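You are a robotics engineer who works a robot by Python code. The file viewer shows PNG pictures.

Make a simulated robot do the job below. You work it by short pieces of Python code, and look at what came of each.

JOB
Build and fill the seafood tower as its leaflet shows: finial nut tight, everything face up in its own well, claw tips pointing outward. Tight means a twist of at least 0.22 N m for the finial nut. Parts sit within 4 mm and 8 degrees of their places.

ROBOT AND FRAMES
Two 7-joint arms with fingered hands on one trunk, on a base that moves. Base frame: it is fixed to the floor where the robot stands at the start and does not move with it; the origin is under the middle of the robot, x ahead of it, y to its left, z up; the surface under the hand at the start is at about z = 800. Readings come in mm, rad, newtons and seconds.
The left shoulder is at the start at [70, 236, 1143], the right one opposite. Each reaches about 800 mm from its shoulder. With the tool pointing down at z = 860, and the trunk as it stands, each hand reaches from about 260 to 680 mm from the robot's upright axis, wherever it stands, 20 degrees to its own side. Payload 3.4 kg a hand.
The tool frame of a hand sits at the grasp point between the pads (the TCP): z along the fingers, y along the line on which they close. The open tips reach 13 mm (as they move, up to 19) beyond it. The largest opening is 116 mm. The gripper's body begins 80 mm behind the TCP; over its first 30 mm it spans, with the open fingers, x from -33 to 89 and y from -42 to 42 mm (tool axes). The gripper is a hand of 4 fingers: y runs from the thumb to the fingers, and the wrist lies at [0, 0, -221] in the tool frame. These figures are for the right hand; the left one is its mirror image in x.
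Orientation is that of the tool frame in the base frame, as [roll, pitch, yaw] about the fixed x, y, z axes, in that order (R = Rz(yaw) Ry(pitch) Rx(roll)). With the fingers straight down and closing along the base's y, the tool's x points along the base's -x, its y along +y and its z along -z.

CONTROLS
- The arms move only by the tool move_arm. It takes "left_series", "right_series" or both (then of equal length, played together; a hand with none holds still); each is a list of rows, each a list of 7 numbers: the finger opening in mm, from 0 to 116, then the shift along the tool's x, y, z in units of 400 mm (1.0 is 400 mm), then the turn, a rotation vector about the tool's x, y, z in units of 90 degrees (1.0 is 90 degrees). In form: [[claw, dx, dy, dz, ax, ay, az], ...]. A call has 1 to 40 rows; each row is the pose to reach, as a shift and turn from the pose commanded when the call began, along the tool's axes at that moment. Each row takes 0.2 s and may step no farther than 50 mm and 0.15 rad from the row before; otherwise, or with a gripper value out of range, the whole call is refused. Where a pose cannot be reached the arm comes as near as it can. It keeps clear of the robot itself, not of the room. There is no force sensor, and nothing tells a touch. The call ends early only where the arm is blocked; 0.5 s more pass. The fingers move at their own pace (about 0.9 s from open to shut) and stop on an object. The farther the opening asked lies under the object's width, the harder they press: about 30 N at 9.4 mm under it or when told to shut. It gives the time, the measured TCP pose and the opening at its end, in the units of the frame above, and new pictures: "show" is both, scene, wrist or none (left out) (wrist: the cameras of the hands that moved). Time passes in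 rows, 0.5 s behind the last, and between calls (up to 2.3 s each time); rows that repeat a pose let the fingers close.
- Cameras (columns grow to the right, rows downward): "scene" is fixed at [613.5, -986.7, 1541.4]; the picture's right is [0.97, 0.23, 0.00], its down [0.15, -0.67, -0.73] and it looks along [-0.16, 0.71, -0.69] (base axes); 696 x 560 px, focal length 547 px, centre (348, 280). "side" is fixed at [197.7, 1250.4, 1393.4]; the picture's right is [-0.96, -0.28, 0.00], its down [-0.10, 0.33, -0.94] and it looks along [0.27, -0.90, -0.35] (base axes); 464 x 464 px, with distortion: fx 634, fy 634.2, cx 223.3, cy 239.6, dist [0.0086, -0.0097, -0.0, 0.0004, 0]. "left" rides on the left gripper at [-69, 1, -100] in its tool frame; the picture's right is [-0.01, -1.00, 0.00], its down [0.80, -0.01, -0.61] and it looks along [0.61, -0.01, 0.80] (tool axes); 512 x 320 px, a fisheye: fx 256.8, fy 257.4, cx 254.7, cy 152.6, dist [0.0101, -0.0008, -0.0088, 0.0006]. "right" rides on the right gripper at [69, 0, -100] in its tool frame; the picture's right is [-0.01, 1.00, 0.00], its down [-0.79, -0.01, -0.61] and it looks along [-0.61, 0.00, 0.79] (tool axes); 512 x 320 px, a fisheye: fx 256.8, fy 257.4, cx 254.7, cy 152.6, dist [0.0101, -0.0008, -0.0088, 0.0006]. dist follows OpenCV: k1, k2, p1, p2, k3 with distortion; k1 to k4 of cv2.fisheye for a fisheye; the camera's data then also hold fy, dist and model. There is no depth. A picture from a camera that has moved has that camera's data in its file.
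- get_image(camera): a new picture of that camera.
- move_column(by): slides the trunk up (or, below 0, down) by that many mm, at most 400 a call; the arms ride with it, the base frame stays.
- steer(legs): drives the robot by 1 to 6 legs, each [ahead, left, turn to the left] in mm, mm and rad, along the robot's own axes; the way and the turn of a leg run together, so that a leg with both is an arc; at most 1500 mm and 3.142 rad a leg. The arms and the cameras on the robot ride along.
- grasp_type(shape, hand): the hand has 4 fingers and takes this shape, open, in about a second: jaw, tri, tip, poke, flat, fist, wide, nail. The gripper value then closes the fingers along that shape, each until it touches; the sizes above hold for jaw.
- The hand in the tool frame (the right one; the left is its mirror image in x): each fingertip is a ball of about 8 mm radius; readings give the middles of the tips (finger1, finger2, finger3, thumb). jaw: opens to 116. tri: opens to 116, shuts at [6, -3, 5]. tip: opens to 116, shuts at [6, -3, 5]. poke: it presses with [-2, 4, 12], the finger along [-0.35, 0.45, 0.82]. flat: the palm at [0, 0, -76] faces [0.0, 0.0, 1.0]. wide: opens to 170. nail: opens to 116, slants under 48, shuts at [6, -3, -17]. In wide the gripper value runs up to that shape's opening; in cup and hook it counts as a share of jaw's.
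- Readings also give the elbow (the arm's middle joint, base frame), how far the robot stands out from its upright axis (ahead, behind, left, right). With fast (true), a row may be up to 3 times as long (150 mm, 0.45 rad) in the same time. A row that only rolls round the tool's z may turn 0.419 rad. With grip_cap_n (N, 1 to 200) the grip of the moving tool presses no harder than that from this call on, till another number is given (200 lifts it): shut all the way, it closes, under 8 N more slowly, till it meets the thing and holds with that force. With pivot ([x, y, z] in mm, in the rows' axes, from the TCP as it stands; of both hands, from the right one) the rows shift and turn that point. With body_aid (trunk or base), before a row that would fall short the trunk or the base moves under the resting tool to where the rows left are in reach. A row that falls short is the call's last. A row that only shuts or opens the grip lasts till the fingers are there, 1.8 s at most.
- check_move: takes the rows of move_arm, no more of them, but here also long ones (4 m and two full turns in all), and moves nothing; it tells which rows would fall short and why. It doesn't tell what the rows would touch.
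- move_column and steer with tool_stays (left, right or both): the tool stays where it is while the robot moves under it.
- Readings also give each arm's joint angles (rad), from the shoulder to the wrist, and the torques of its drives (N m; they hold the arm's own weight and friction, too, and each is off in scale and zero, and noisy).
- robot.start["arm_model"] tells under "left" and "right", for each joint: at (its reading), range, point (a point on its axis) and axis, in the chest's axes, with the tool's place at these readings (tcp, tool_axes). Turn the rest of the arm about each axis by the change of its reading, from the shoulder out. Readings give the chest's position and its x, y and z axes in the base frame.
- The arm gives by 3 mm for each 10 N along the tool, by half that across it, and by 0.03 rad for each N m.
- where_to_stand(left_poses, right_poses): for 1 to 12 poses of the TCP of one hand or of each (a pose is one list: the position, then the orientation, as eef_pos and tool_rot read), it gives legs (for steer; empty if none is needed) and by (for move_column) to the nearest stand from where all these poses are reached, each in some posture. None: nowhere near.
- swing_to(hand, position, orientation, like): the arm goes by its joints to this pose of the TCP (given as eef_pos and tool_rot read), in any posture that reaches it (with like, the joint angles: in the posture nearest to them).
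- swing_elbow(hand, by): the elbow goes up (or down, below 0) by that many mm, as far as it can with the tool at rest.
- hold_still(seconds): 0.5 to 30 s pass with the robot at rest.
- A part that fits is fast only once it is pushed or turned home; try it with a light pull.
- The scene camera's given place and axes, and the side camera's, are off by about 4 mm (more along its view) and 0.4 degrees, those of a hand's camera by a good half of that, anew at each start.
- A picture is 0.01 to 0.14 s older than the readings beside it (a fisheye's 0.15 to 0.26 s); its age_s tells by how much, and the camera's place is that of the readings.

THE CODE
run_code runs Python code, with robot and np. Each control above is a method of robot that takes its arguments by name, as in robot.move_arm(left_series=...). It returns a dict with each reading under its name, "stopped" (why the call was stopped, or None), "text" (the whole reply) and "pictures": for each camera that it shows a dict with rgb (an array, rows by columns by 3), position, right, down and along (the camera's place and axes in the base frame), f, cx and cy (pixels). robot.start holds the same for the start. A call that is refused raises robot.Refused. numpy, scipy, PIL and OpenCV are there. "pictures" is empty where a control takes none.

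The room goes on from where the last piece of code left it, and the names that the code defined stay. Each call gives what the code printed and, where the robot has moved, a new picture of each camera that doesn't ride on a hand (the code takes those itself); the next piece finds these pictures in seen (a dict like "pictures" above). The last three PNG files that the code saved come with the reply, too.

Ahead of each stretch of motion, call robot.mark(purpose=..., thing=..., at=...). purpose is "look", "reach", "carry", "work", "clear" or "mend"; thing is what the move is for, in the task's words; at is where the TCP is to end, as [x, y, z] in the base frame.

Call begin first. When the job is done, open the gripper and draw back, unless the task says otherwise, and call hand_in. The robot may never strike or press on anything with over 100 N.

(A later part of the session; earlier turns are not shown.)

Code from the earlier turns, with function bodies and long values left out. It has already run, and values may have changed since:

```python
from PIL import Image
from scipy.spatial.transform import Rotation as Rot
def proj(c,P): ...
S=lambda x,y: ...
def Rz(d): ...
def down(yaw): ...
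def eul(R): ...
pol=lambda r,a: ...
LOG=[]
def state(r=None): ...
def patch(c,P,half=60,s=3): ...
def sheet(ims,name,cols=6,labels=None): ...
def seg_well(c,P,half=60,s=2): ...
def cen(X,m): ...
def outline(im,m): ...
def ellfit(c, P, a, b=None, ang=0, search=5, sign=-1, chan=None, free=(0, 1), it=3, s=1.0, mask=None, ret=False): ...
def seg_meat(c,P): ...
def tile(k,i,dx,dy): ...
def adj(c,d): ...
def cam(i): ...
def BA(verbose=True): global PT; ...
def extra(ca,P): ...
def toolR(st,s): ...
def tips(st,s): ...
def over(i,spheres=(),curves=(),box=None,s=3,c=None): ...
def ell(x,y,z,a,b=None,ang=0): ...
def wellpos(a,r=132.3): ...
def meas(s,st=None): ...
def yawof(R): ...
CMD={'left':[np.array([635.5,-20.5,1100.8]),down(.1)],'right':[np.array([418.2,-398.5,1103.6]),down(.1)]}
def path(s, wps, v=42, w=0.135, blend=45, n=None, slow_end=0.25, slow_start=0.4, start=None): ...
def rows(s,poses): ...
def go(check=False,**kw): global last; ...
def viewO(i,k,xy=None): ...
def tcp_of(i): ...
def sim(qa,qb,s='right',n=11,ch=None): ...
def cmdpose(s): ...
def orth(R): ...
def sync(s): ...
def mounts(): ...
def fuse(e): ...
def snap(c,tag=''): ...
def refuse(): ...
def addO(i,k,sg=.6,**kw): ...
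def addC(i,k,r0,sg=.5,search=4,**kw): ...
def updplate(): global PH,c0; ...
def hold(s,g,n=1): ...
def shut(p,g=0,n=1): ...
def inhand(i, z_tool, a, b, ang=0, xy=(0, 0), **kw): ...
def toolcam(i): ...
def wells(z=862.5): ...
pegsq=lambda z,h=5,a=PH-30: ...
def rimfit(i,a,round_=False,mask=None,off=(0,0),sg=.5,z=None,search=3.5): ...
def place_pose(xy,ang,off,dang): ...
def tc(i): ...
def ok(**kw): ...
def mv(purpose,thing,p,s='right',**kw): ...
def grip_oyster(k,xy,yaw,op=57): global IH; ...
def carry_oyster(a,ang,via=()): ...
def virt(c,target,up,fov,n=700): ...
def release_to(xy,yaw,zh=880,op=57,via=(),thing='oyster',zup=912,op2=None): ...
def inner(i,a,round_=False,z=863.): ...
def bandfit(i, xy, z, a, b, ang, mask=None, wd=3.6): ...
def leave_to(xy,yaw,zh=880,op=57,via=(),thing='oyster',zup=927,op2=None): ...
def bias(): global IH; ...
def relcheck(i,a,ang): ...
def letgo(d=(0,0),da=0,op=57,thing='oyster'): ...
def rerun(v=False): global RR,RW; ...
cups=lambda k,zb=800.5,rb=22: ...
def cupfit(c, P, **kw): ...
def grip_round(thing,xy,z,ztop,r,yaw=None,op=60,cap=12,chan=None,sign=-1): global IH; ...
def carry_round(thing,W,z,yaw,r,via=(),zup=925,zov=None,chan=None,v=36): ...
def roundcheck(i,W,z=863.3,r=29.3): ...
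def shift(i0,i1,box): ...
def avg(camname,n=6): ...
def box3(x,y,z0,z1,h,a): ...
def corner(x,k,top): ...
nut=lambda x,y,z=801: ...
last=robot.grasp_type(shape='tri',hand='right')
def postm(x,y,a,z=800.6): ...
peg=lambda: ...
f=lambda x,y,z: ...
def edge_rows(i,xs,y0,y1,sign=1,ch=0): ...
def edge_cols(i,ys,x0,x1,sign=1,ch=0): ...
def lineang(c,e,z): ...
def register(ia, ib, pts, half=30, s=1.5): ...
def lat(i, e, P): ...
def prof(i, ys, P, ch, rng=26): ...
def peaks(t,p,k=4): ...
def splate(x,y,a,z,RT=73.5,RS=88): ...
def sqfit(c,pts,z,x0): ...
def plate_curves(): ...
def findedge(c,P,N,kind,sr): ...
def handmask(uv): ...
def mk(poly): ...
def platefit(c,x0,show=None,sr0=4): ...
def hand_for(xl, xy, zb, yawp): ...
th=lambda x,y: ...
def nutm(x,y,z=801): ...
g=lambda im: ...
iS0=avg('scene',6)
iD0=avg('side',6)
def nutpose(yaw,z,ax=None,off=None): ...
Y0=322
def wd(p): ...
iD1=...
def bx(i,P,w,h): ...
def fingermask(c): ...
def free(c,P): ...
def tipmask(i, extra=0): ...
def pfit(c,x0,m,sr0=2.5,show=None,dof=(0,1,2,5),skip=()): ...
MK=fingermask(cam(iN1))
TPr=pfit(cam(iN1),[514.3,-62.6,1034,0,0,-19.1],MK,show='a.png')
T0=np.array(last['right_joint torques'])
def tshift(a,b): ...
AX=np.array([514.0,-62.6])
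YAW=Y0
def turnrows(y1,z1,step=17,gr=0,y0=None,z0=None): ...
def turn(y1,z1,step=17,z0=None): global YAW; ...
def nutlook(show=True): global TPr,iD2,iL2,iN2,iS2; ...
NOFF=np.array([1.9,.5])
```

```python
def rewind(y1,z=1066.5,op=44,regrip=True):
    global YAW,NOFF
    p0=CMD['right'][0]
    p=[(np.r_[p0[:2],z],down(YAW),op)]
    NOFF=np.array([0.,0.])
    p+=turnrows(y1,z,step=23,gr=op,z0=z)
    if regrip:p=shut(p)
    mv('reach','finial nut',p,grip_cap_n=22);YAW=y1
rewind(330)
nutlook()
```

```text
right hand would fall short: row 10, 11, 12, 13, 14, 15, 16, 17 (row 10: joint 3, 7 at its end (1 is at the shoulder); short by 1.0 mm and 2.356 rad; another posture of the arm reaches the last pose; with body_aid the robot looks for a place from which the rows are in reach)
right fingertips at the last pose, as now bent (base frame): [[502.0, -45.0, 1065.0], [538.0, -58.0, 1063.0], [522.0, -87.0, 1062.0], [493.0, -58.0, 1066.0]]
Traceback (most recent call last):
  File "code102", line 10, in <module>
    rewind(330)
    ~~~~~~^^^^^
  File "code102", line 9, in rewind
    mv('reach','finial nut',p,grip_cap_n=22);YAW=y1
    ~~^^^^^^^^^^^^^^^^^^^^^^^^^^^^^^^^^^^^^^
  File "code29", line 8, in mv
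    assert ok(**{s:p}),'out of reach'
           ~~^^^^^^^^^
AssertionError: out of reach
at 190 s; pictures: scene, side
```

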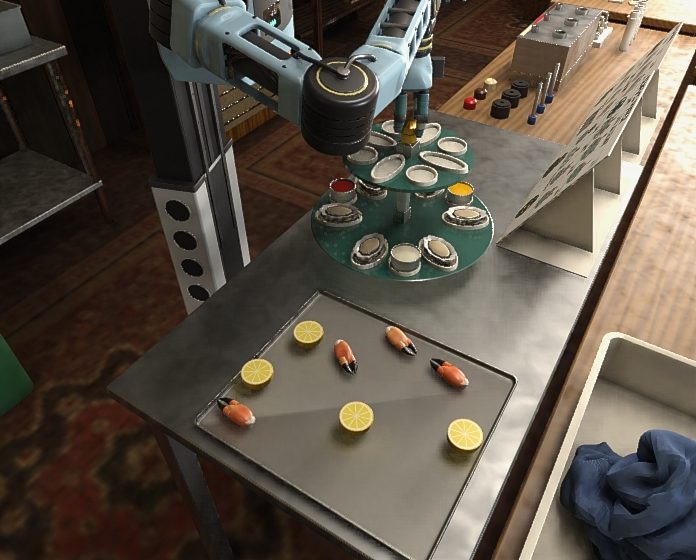

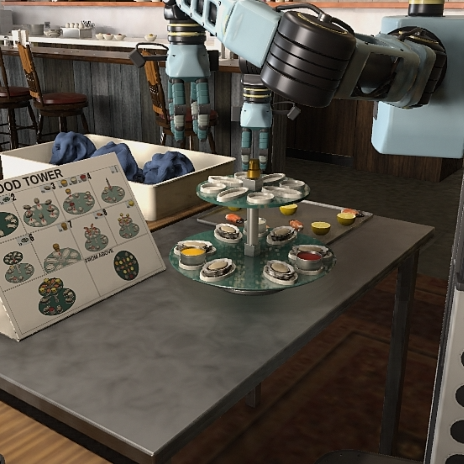

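```python
def rows(s,poses):
    p0,R0_=CMD[s];out=[];prev=np.zeros(3)
    for p,R,g_ in poses:
        rv=Rot.from_matrix(R0_.T@R).as_rotvec();n=np.linalg.norm(rv)
        if n>1e-6:
            alt=rv*(1-2*np.pi/n)
            if np.linalg.norm(alt-prev)<np.linalg.norm(rv-prev):rv=alt
        prev=rv
        out.append([float(np.clip(g_,0,116)),*(R0_.T@(p-p0)/400).tolist(),*(rv/(np.pi/2)).tolist()])
    return out
try:
    rewind(330)
    nutlook()
except robot.Refused as e:print('refused',e)
```

```text
right 18 rows; at [ 513.8  -62.2 1065. ] yaw -30.1 err [-0.2  0.4 -1.5] [-0.06 -0.03 -0.06] w 16.0 q [ 1.46  0.53 -1.5   2.03 -1.66  1.63 -2.69] chest z 1299.0
tips [[18.6, 16.0, 3.7], [-20.1, 14.6, 3.9], [-19.0, -14.1, 4.2], [19.7, -12.8, 3.7]]
torques [12.24, -0.11, 7.55, 0.13, 0.01, -0.07, 0.08] d [ 1.28 -0.75  1.11 -0.5  -0.04 -0.05  0.06]
plate pose [ 513.96  -62.   1034.88    0.      0.    -20.36] n 127 med 0.31 sd [0.05 0.09 0.1  0.04]
tcp [ 513.78  -62.43 1065.5 ] axis in hand [-0.06  0.46] tcp over hub 30.6238123708315
scene top (array([-0.68,  0.16], dtype=float32), 0.936) scene big (array([ 0.  , -0.01], dtype=float32), 0.996) side top L (array([-0.45, -0.06], dtype=float32), 0.971) side top R (array([-0.22,  0.31], dtype=float32), 0.945) side big (array([-0.03,  0.02], dtype=float32), 0.996)
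at 196 s; pictures: scene, side, b.png, a.png
```

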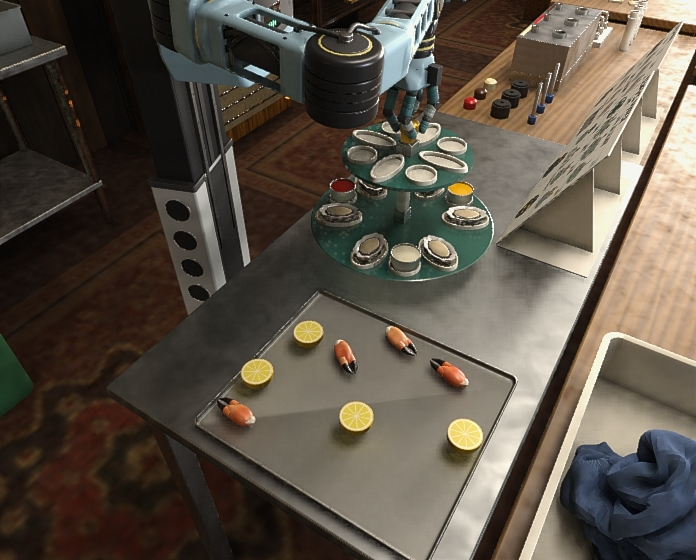

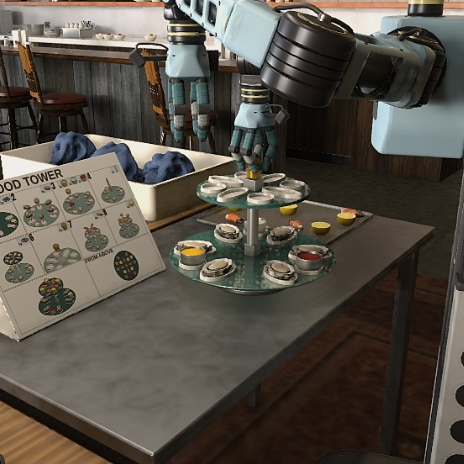

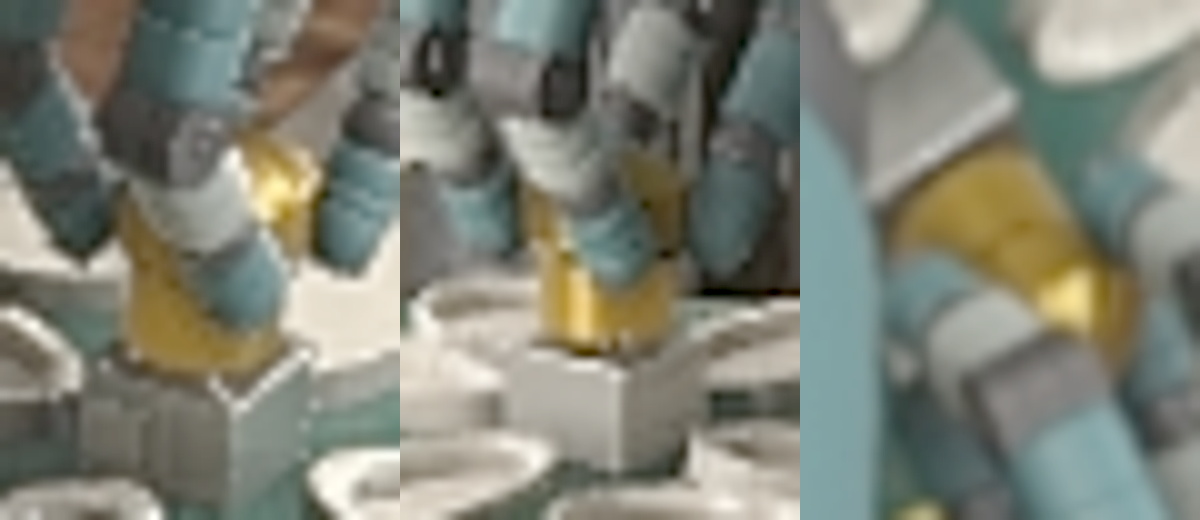

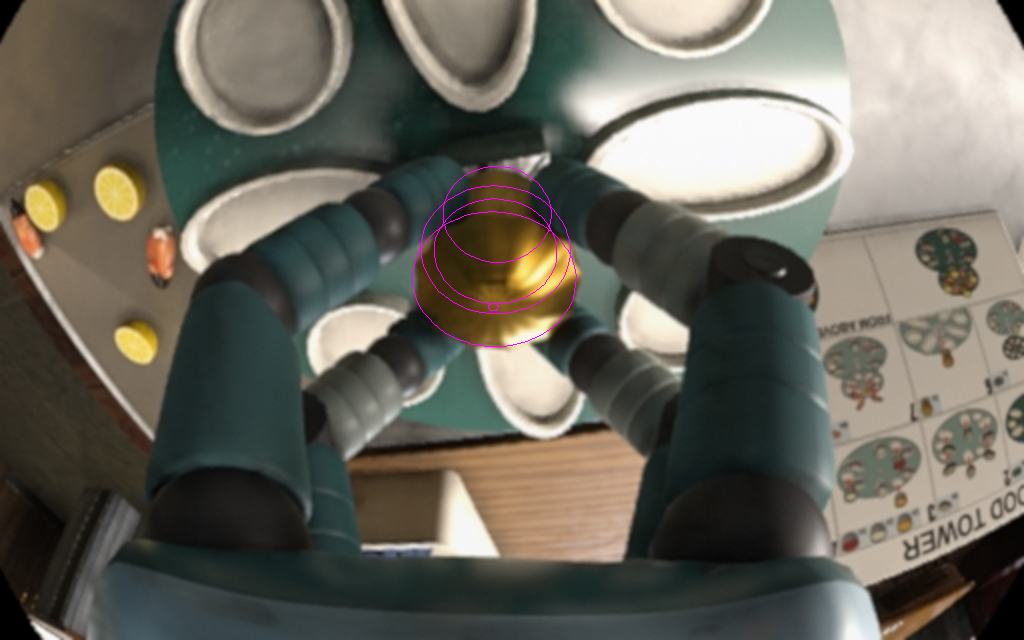

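```python
def tq(n=8):
    T=[]
    for k in range(n):
        r=robot.get_image(camera='side')
        if 'right_joint torques' not in r:return list(r.keys())
        T.append(r['right_joint torques'])
    return np.array(T)
print(tq(6))
iN3=avg('right',6)
box=(205,55,295,135)
hz=TPr[2]
a=over(iN3,box=box,s=7);b=over(iN3,curves=[ell(TPr[0],TPr[1],hz+d,15) for d in (0,4,8)]+box3(TPr[0],TPr[1],hz-22,hz,16,TPr[5]),box=box,s=7)
sheet([g(a),g(b)],'a.png',cols=2)
iD3=avg('side',8);B=bx(iD3,(*AX,1040),16,14)
a=np.array(Image.fromarray(cam(iD3)['rgb']).crop(B).resize((32*20,28*20),Image.NEAREST));b=over(iD3,curves=[ell(TPr[0],TPr[1],1032.5+d,15) for d in (0,4)]+box3(TPr[0],TPr[1],1032.5-22,1032.5,16,TPr[5]),box=B,s=20)
sheet([g(a),g(b)],'b.png',cols=2)
```

```text
['stopped', 'text', 'taken', 'pictures']
at 196 s; pictures: a.png, b.png
```

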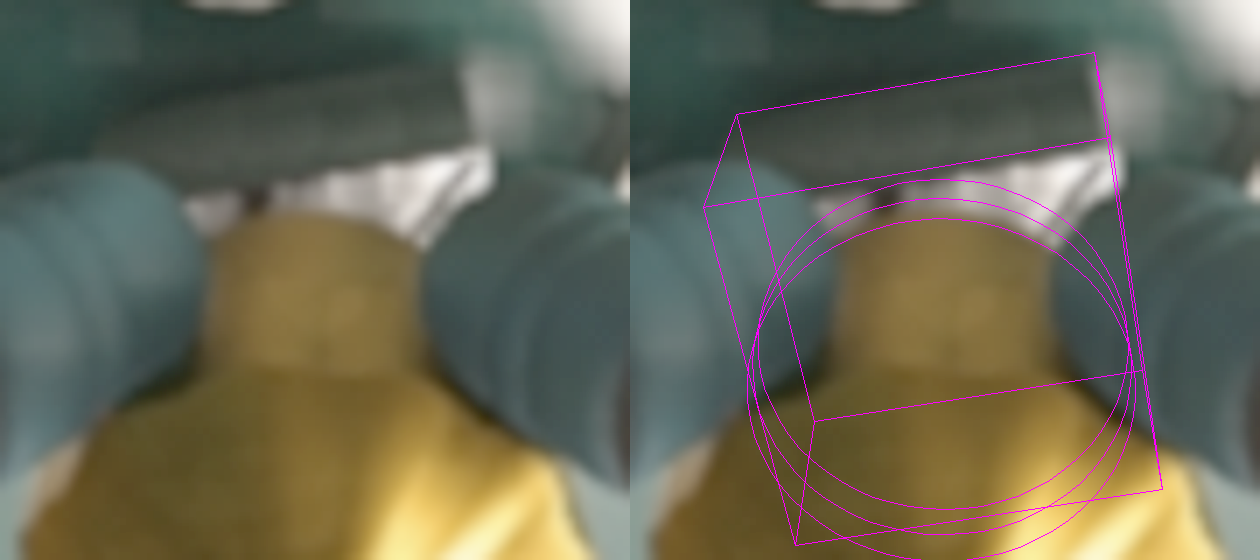

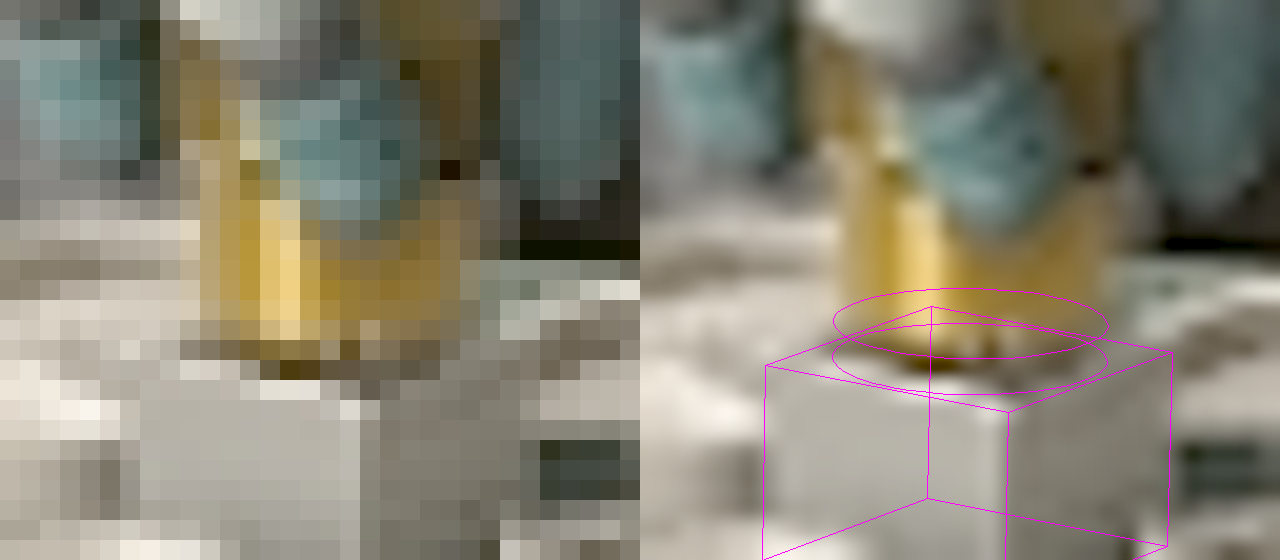

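```python
turn(180,1063.3,z0=1064.5)
nutlook()
```

```text
right 11 rows; at [ 513.4  -61.4 1064. ] yaw -180.0 err [-0.6  1.2  0.7] [-0.15 -0.17 -0.  ] w 16.2 q [ 1.4   0.53 -1.44  2.03 -1.7   1.67 -0.08] chest z 1299.1
tips [[19.7, 15.4, 4.3], [-20.1, 14.6, 3.9], [-19.0, -14.1, 4.2], [19.2, -12.9, 3.9]]
torques [10.52, 0.0, 5.97, 0.06, -0.24, -0.09, 0.02] d [-0.44 -0.64 -0.47 -0.57 -0.29 -0.07  0.  ]
plate pose [ 513.61  -62.91 1033.6     0.      0.    -21.53] n 131 med 0.3 sd [0.05 0.07 0.1  0.03]
tcp [ 513.55  -62.69 1064.  ] axis in hand [-0.06  0.21] tcp over hub 30.406408452085316
scene top (array([-0.96,  0.51], dtype=float32), 0.936) scene big (array([0.01, 0.02], dtype=float32), 0.994) side top L (array([-0.33, -0.26], dtype=float32), 0.965) side top R (array([-0.24,  0.25], dtype=float32), 0.941) side big (array([-0.01,  0.01], dtype=float32), 0.997)
at 199 s; pictures: scene, side, b.png, a.png
```

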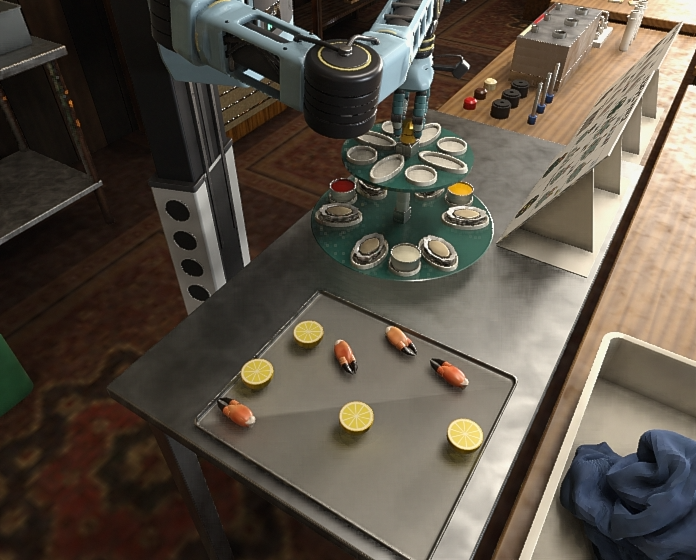

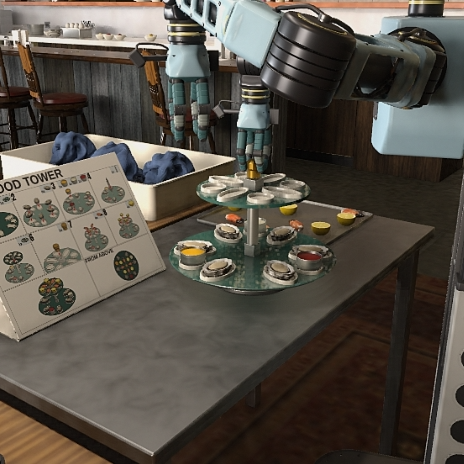

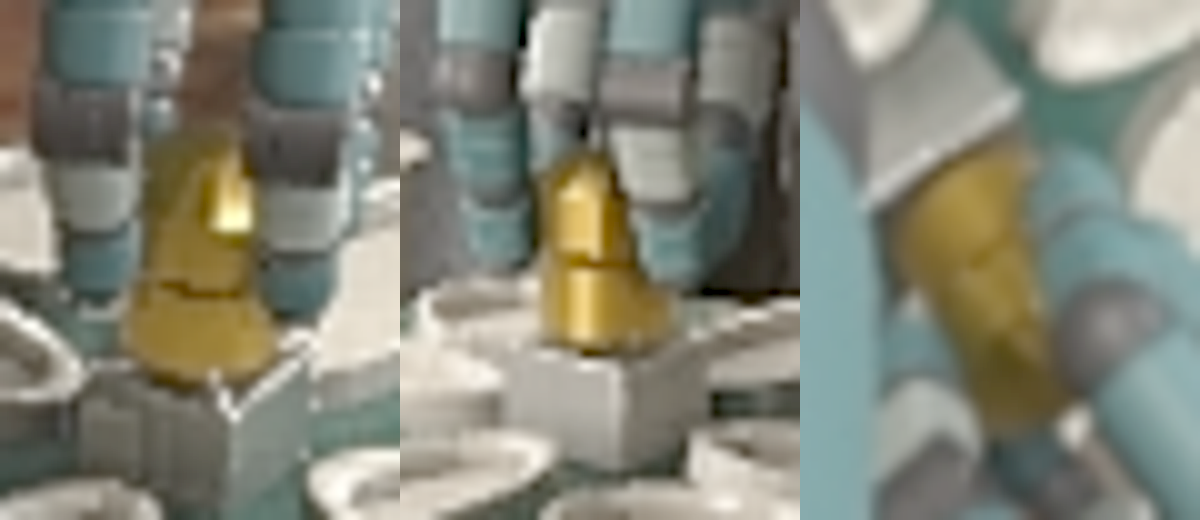

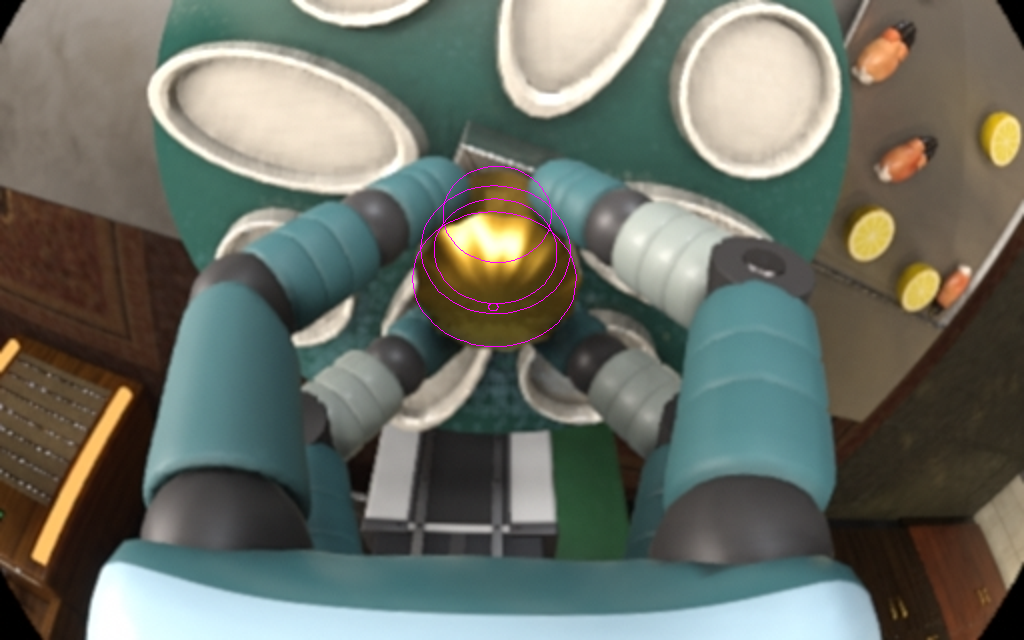

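```python
turn(60,1062.3)
nutlook()
```

```text
right 9 rows; at [ 513.3  -61.2 1063.5] yaw 59.9 err [-0.7  1.4  1.2] [-0.    0.11 -0.15] w 16.3 q [ 1.3   0.51 -1.35  2.02 -1.75  1.75  2.  ] chest z 1299.1
tips [[19.7, 15.4, 4.3], [-20.1, 14.6, 3.9], [-19.0, -14.1, 4.2], [19.2, -12.9, 3.9]]
torques [9.11, -0.6, 4.85, 0.68, 0.28, -0.26, 0.09] d [-1.85 -1.24 -1.59  0.05  0.23 -0.24  0.07]
plate pose [ 513.82  -61.64 1034.42    0.      0.    -21.6 ] n 129 med 0.38 sd [0.08 0.06 0.09 0.04]
tcp [ 513.23  -61.85 1063.98] axis in hand [ 0.49 -0.4 ] tcp over hub 29.563997581949252
scene top (array([-1.24,  0.2 ], dtype=float32), 0.933) scene big (array([0.01, 0.01], dtype=float32), 0.994) side top L (array([-0.11, -0.28], dtype=float32), 0.966) side top R (array([0.18, 0.48], dtype=float32), 0.944) side big (array([-0.03,  0.01], dtype=float32), 0.996)
at 201 s; pictures: scene, side, b.png, a.png
```

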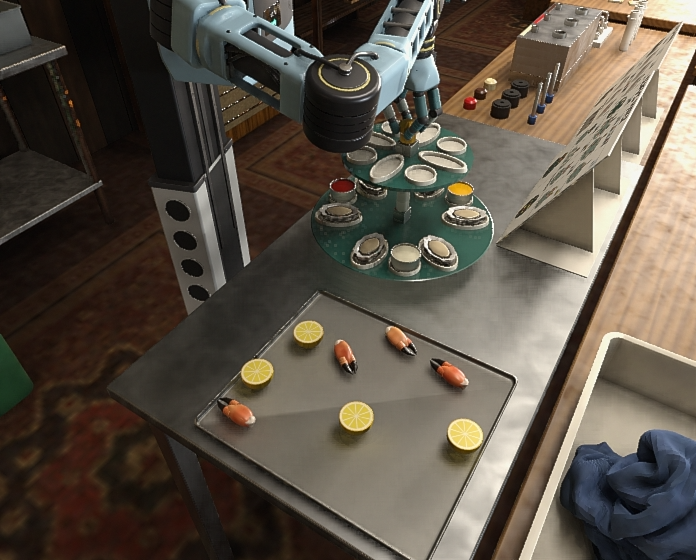

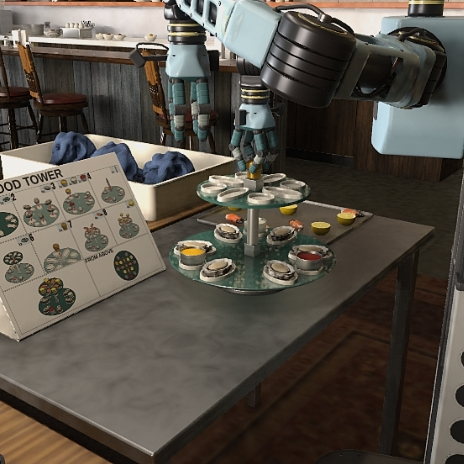

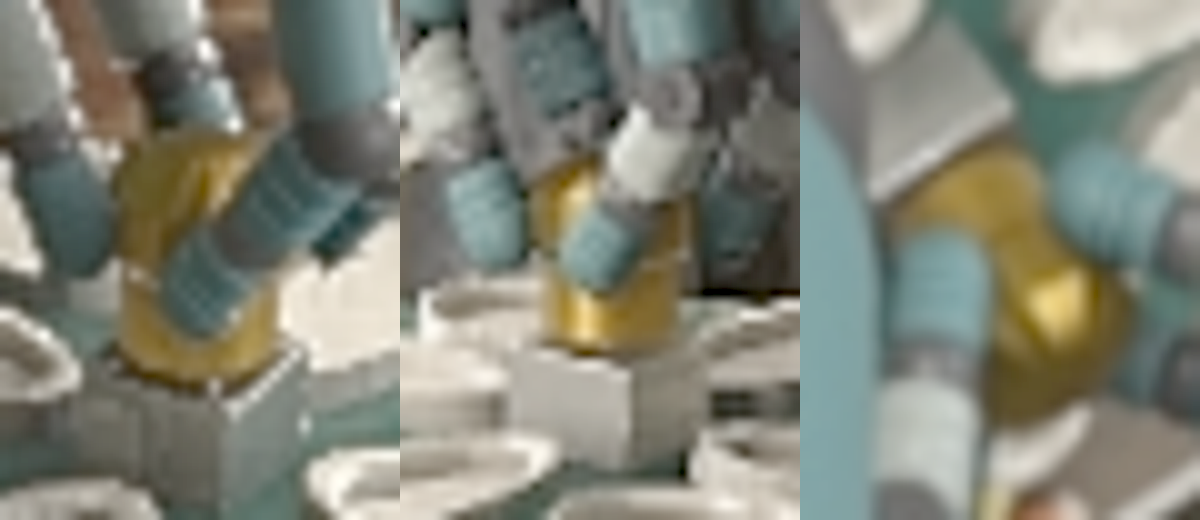

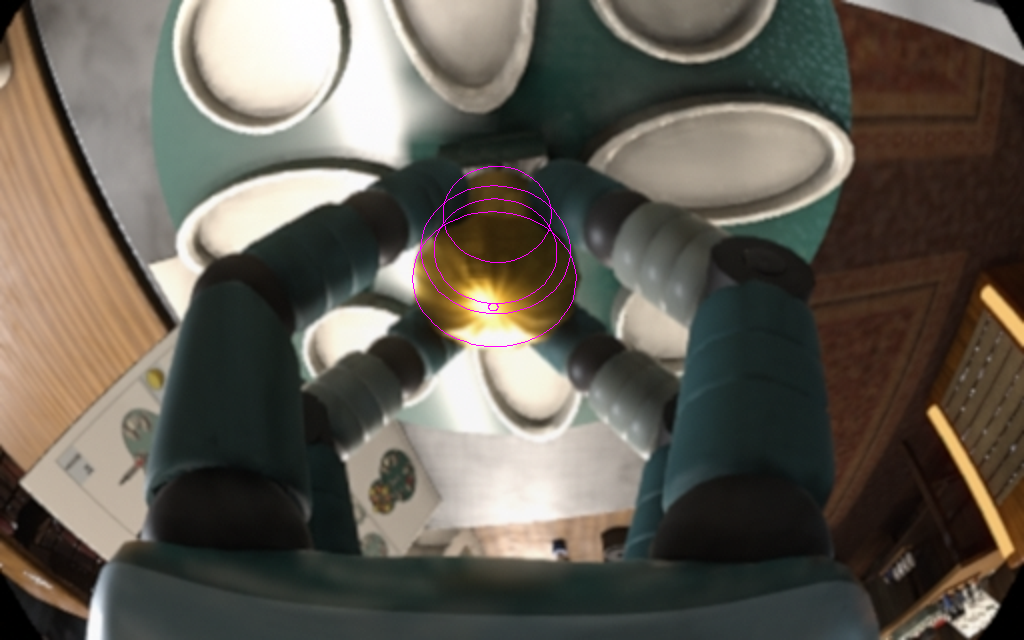

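```python
turn(10,1062.1)
nutlook()
```

```text
right 5 rows; at [ 513.6  -62.4 1064.4] yaw 9.9 err [-0.4  0.2  2.3] [-0.27  0.01 -0.11] w 16.2 q [ 1.28  0.5  -1.33  2.03 -1.76  1.77  2.87] chest z 1298.8
tips [[19.7, 15.4, 4.3], [-20.1, 14.6, 3.9], [-19.0, -14.1, 4.2], [19.2, -12.9, 3.9]]
torques [8.67, -0.13, 4.49, 1.25, 0.42, -0.16, 0.09] d [-2.29 -0.77 -1.95  0.62  0.37 -0.14  0.07]
plate pose [ 513.46  -62.22 1034.18    0.      0.    -21.3 ] n 129 med 0.4 sd [0.08 0.08 0.12 0.05]
tcp [ 513.16  -62.4  1063.79] axis in hand [0.32 0.12] tcp over hub 29.61380938777711
scene top (array([-1.37,  0.2 ], dtype=float32), 0.929) scene big (array([0.01, 0.01], dtype=float32), 0.994) side top L (array([-0.02, -0.37], dtype=float32), 0.961) side top R (array([0.16, 0.55], dtype=float32), 0.943) side big (array([-0.02,  0.02], dtype=float32), 0.997)
at 203 s; pictures: scene, side, b.png, a.png
```

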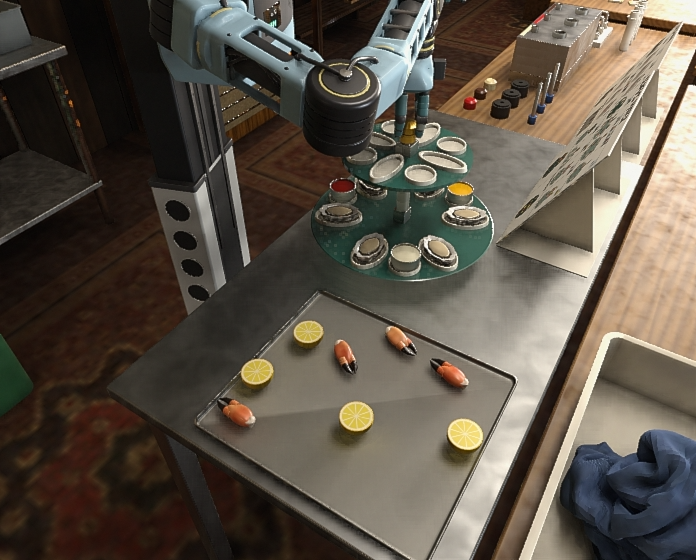

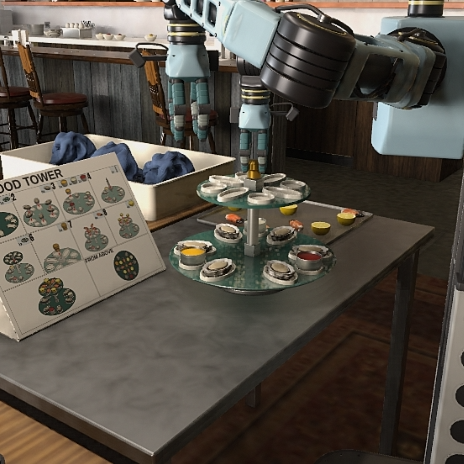

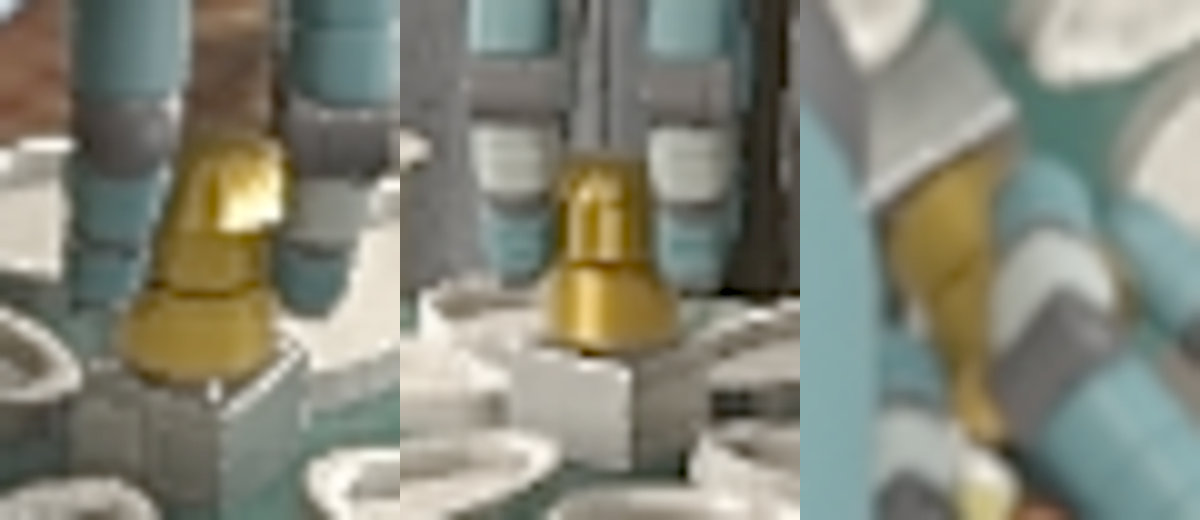

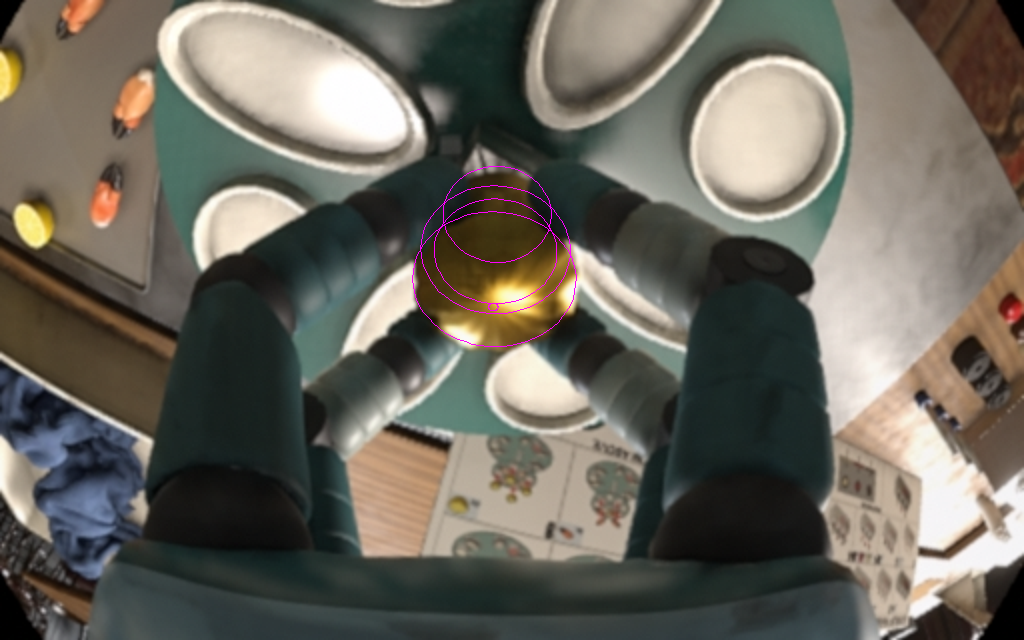

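```python
idx=[k for k in range(iD1,len(LOG)) if LOG[k]['cam']=='side'];print(idx)
B=bx(iD3,(*AX,1043),12,12);print(B)
ims=[g(np.array(Image.fromarray(cam(k)['rgb']).crop(B).resize((24*12,24*12),Image.NEAREST))) for k in [iD0]+idx[1:]]
sheet(ims,'a.png',cols=4,labels=[str(k) for k in [iD0]+idx[1:]])
u=proj(cam(iD3),np.array([[*AX,1033]]))[0];print(u)
for k in idx[2:]:
    im=cam(k)['rgb'].astype(float);x0=int(round(u[0]))
    v=im[B[1]+8:B[1]+21,x0-1:x0+3].mean(1)
    print(k,(v[:,0]-v[:,2]).round().astype(int),v.mean(1).round().astype(int))
```

```text
[105, 109, 114, 118, 122, 126, 130, 133, 136, 140, 144]
(241, 161, 265, 185)
[253.07 178.18]
114 [ 66  84  94  99 100  99  90  67  38  22  19  19  20] [ 92  97  98 101 102 102 107  97  58  69  56 150 174]
118 [ 81  98 108 113 114 112 106  89  60  32  20  19  19] [ 45  94  92  93  91  88  86  89  74  59  51 150 174]
122 [70 63 81 90 96 96 94 88 71 46 27 20 20] [ 49  32  63  67  70  69  68  68  73  78  55  73 162]
126 [60 68 80 90 95 98 99 91 71 43 26 20 19] [ 33  38  66  66  70  71  73  78  70  41  31 150 137]
130 [-22 -16   2  30  60  85  98  96  77  49  27  20  18] [ 75  94  74  61  70  72  76  80  93  65  38 118 153]
133 [-22 -16   2  29  60  85  98  96  78  48  27  20  19] [ 75  94  75  61  70  72  76  80  93  65  38 118 152]
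136 [ 79  68  85  95 102 104 104  99  80  51  28  20  19] [ 69  36  72  76  79  78  78  81  81  55  31 134 141]
140 [-21 -17  -9  10  40  72  94  98  84  56  31  20  19] [ 72  64  52  52  45  73  78  82  86  71  39 123 155]
144 [ 87  64  89 102 110 113 113 108  92  62  34  22  19] [ 87  33  66  90  90  90  88  89  93  81  34 139 164]
at 203 s; pictures: a.png
```

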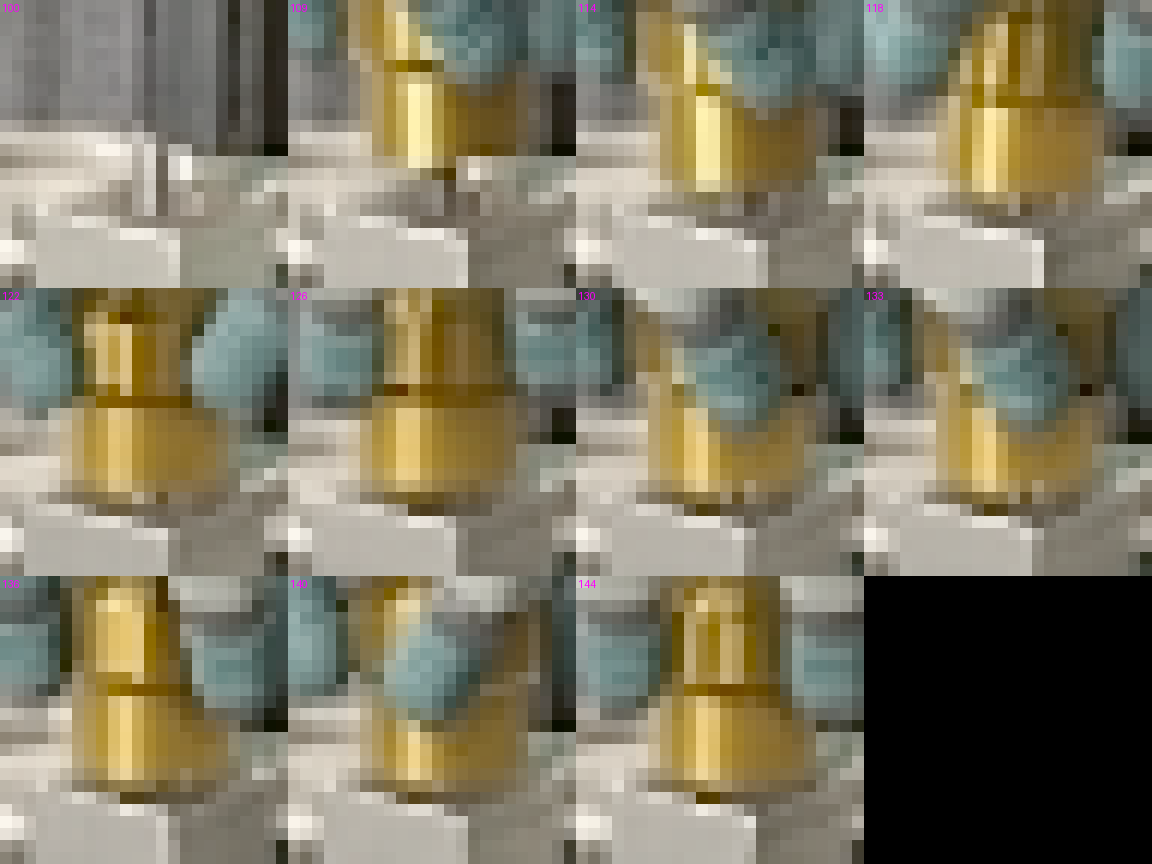

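```python
def sidegap(k=None):
    k=avg('side',6) if k is None else k
    im=cam(k)['rgb'].astype(float);v=im[169:182,252:256].mean(1);ch=v[:,0]-v[:,2];pl=ch[4:8].max();h=(pl+19)/2
    j=max(j for j in range(5,12) if ch[j]>=h);e=j+(ch[j]-h)/(ch[j]-ch[j+1])
    print('nut edge row %.2f gap ~%.1f'%(e,(10-e)*2.28),ch.round().astype(int),v.mean(1).round().astype(int));return e
sidegap(144)
rewind(332,z=1064.8)
sidegap()
turn(152,1062,z0=1063)
nutlook();sidegap()
```

```text
nut edge row 8.87 gap ~2.6 [ 87  64  89 102 110 113 113 108  92  62  34  22  19] [ 87  33  66  90  90  90  88  89  93  81  34 139 164]
right 18 rows; at [ 514.1  -63.5 1065.7] yaw -27.8 err [ 0.1 -0.9  0.9] [-0.24 -0.01  0.23] w 17.4 q [ 1.47  0.53 -1.51  2.03 -1.65  1.62 -2.73] chest z 1299.3
nut edge row 8.98 gap ~2.3 [-22 -12  11  40  67  87  96  97  84  58  33  21  19] [ 82  98  66  70  73  71  76  79  82  69  46 128 142]
right 12 rows; at [ 514.3  -63.5 1064.6] yaw 152.2 err [ 0.3 -0.9  2.6] [-0.    0.07  0.21] w 17.6 q [ 1.36  0.52 -1.41  2.02 -1.71  1.7   0.4 ] chest z 1299.1
tips [[19.3, 13.8, 2.7], [-19.4, 14.1, 2.9], [-18.7, -13.3, 3.5], [19.8, -12.7, 3.4]]
torques [9.47, 0.7, 5.15, 0.33, 0.07, -0.11, 0.1] d [-1.49  0.06 -1.29 -0.3   0.02 -0.09  0.08]
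plate pose [ 514.52  -63.03 1034.48    0.      0.    -21.99] n 135 med 0.29 sd [0.05 0.05 0.08 0.03]
tcp [ 514.14  -63.52 1063.9 ] axis in hand [-0.11 -0.61] tcp over hub 29.41484657676756
scene top (array([-1.28,  0.43], dtype=float32), 0.909) scene big (array([-0.03,  0.02], dtype=float32), 0.994) side top L (array([-0.21, -0.36], dtype=float32), 0.956) side top R (array([-0.02,  0.46], dtype=float32), 0.936) side big (array([-0.03,  0.  ], dtype=float32), 0.996)
nut edge row 9.22 gap ~1.8 [-17  -7  13  41  66  84  94  96  87  64  34  23  18] [103  86  86  87  75  73  73  78  80  68  27 131 143]
at 212 s; pictures: scene, side, b.png, a.png
```

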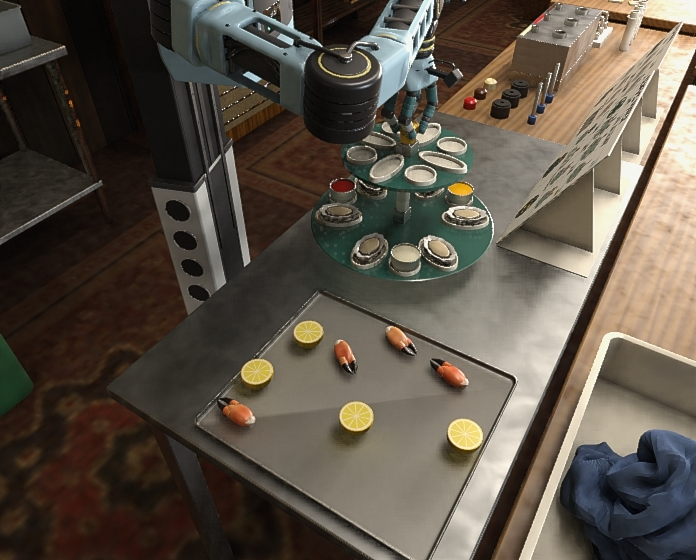

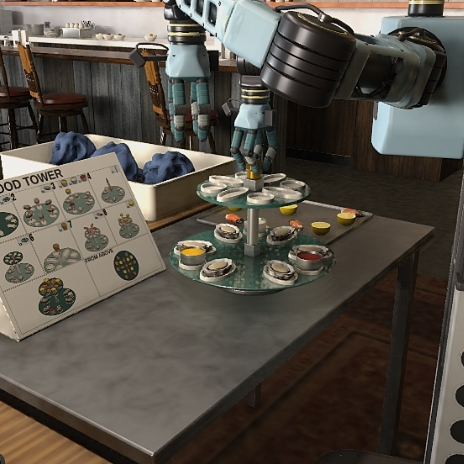

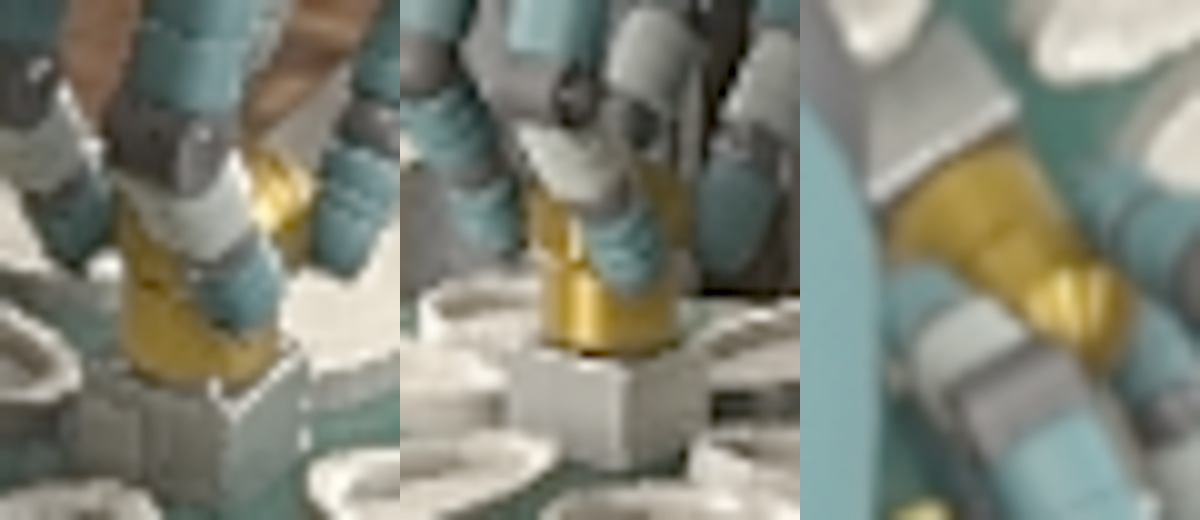

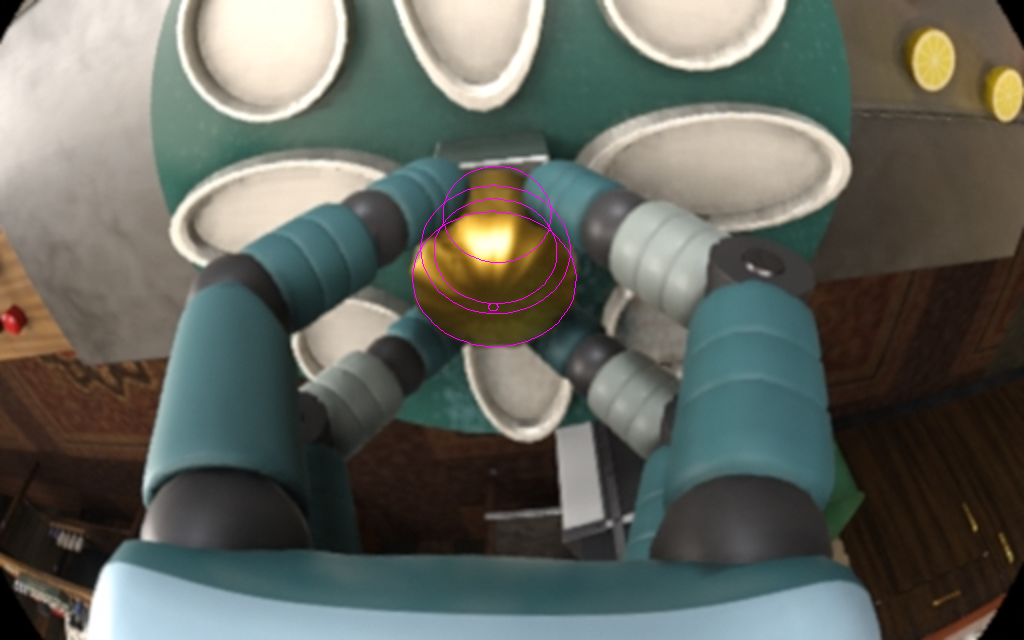

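```python
def plyaw():
    global TPr
    ii=snap('right')
    import io,contextlib
    with contextlib.redirect_stdout(io.StringIO()):
        TPr=pfit(cam(ii),[*AX,1034,0,0,TPr[5]],MK,sr0=3.5)
    return TPr[5],tc(ii)[2]-TPr[2]
def creep(yend,step=28,z=1061.3,tmax=.17):
    global YAW
    robot.mark(purpose='work',thing='finial nut',at=[*map(float,AX),z])
    while YAW-yend>5:
        y1=max(yend,YAW-step);p=turnrows(y1,z,step=20,z0=z)
        import io,contextlib
        with contextlib.redirect_stdout(io.StringIO()):go(right=p)
        YAW=y1;t7=last['right_joint torques'][6];py,h=plyaw()
        print('yaw',YAW,'rows',len(p),'T7',t7,'lag %.2f'%((yawof(meas('right')[1])-YAW+180)%360-180),'plate yaw %.1f over hub %.1f'%(py,h),last['right_joint torques'][:3])
        if t7>tmax or py<-23.5:return True
    return False
r=creep(12);print(r)
nutlook();sidegap()
```

```text
yaw 124 rows 3 T7 0.09 lag 0.14 plate yaw -22.7 over hub 28.9 [8.67, 0.42, 4.34]
yaw 96 rows 3 T7 0.09 lag 0.12 plate yaw -22.1 over hub 29.7 [8.77, -0.09, 4.26]
yaw 68 rows 3 T7 0.08 lag 0.04 plate yaw -22.0 over hub 29.1 [8.57, -0.43, 4.32]
yaw 40 rows 3 T7 0.09 lag 0.08 plate yaw -21.9 over hub 30.2 [9.1, -0.28, 5.09]
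yaw 12 rows 3 T7 0.09 lag 0.01 plate yaw -21.9 over hub 29.1 [8.75, -0.12, 4.65]
False
tips [[19.3, 13.8, 2.7], [-19.4, 14.1, 2.9], [-18.7, -13.3, 3.5], [18.8, -13.2, 3.4]]
torques [8.75, -0.12, 4.65, 1.24, 0.26, -0.27, 0.09] d [-2.21 -0.76 -1.79  0.61  0.21 -0.25  0.07]
plate pose [ 513.17  -62.67 1034.13    0.      0.    -21.94] n 113 med 0.29 sd [0.08 0.08 0.12 0.05]
tcp [ 512.89  -62.42 1063.23] axis in hand [ 0.22 -0.3 ] tcp over hub 29.103066141434056
scene top (array([-1.31,  0.3 ], dtype=float32), 0.92) scene big (array([ 0.01, -0.01], dtype=float32), 0.994) side top L (array([-0.17, -0.34], dtype=float32), 0.957) side top R (array([0.03, 0.49], dtype=float32), 0.933) side big (array([-0.03,  0.01], dtype=float32), 0.996)
nut edge row 9.36 gap ~1.5 [ 78  75  72  90 100 104 104 102  94  73  42  25  20] [ 60  51  38  78  80  81  79  80  81  76  29 122 151]
at 218 s; pictures: scene, side, b.png, a.png
```

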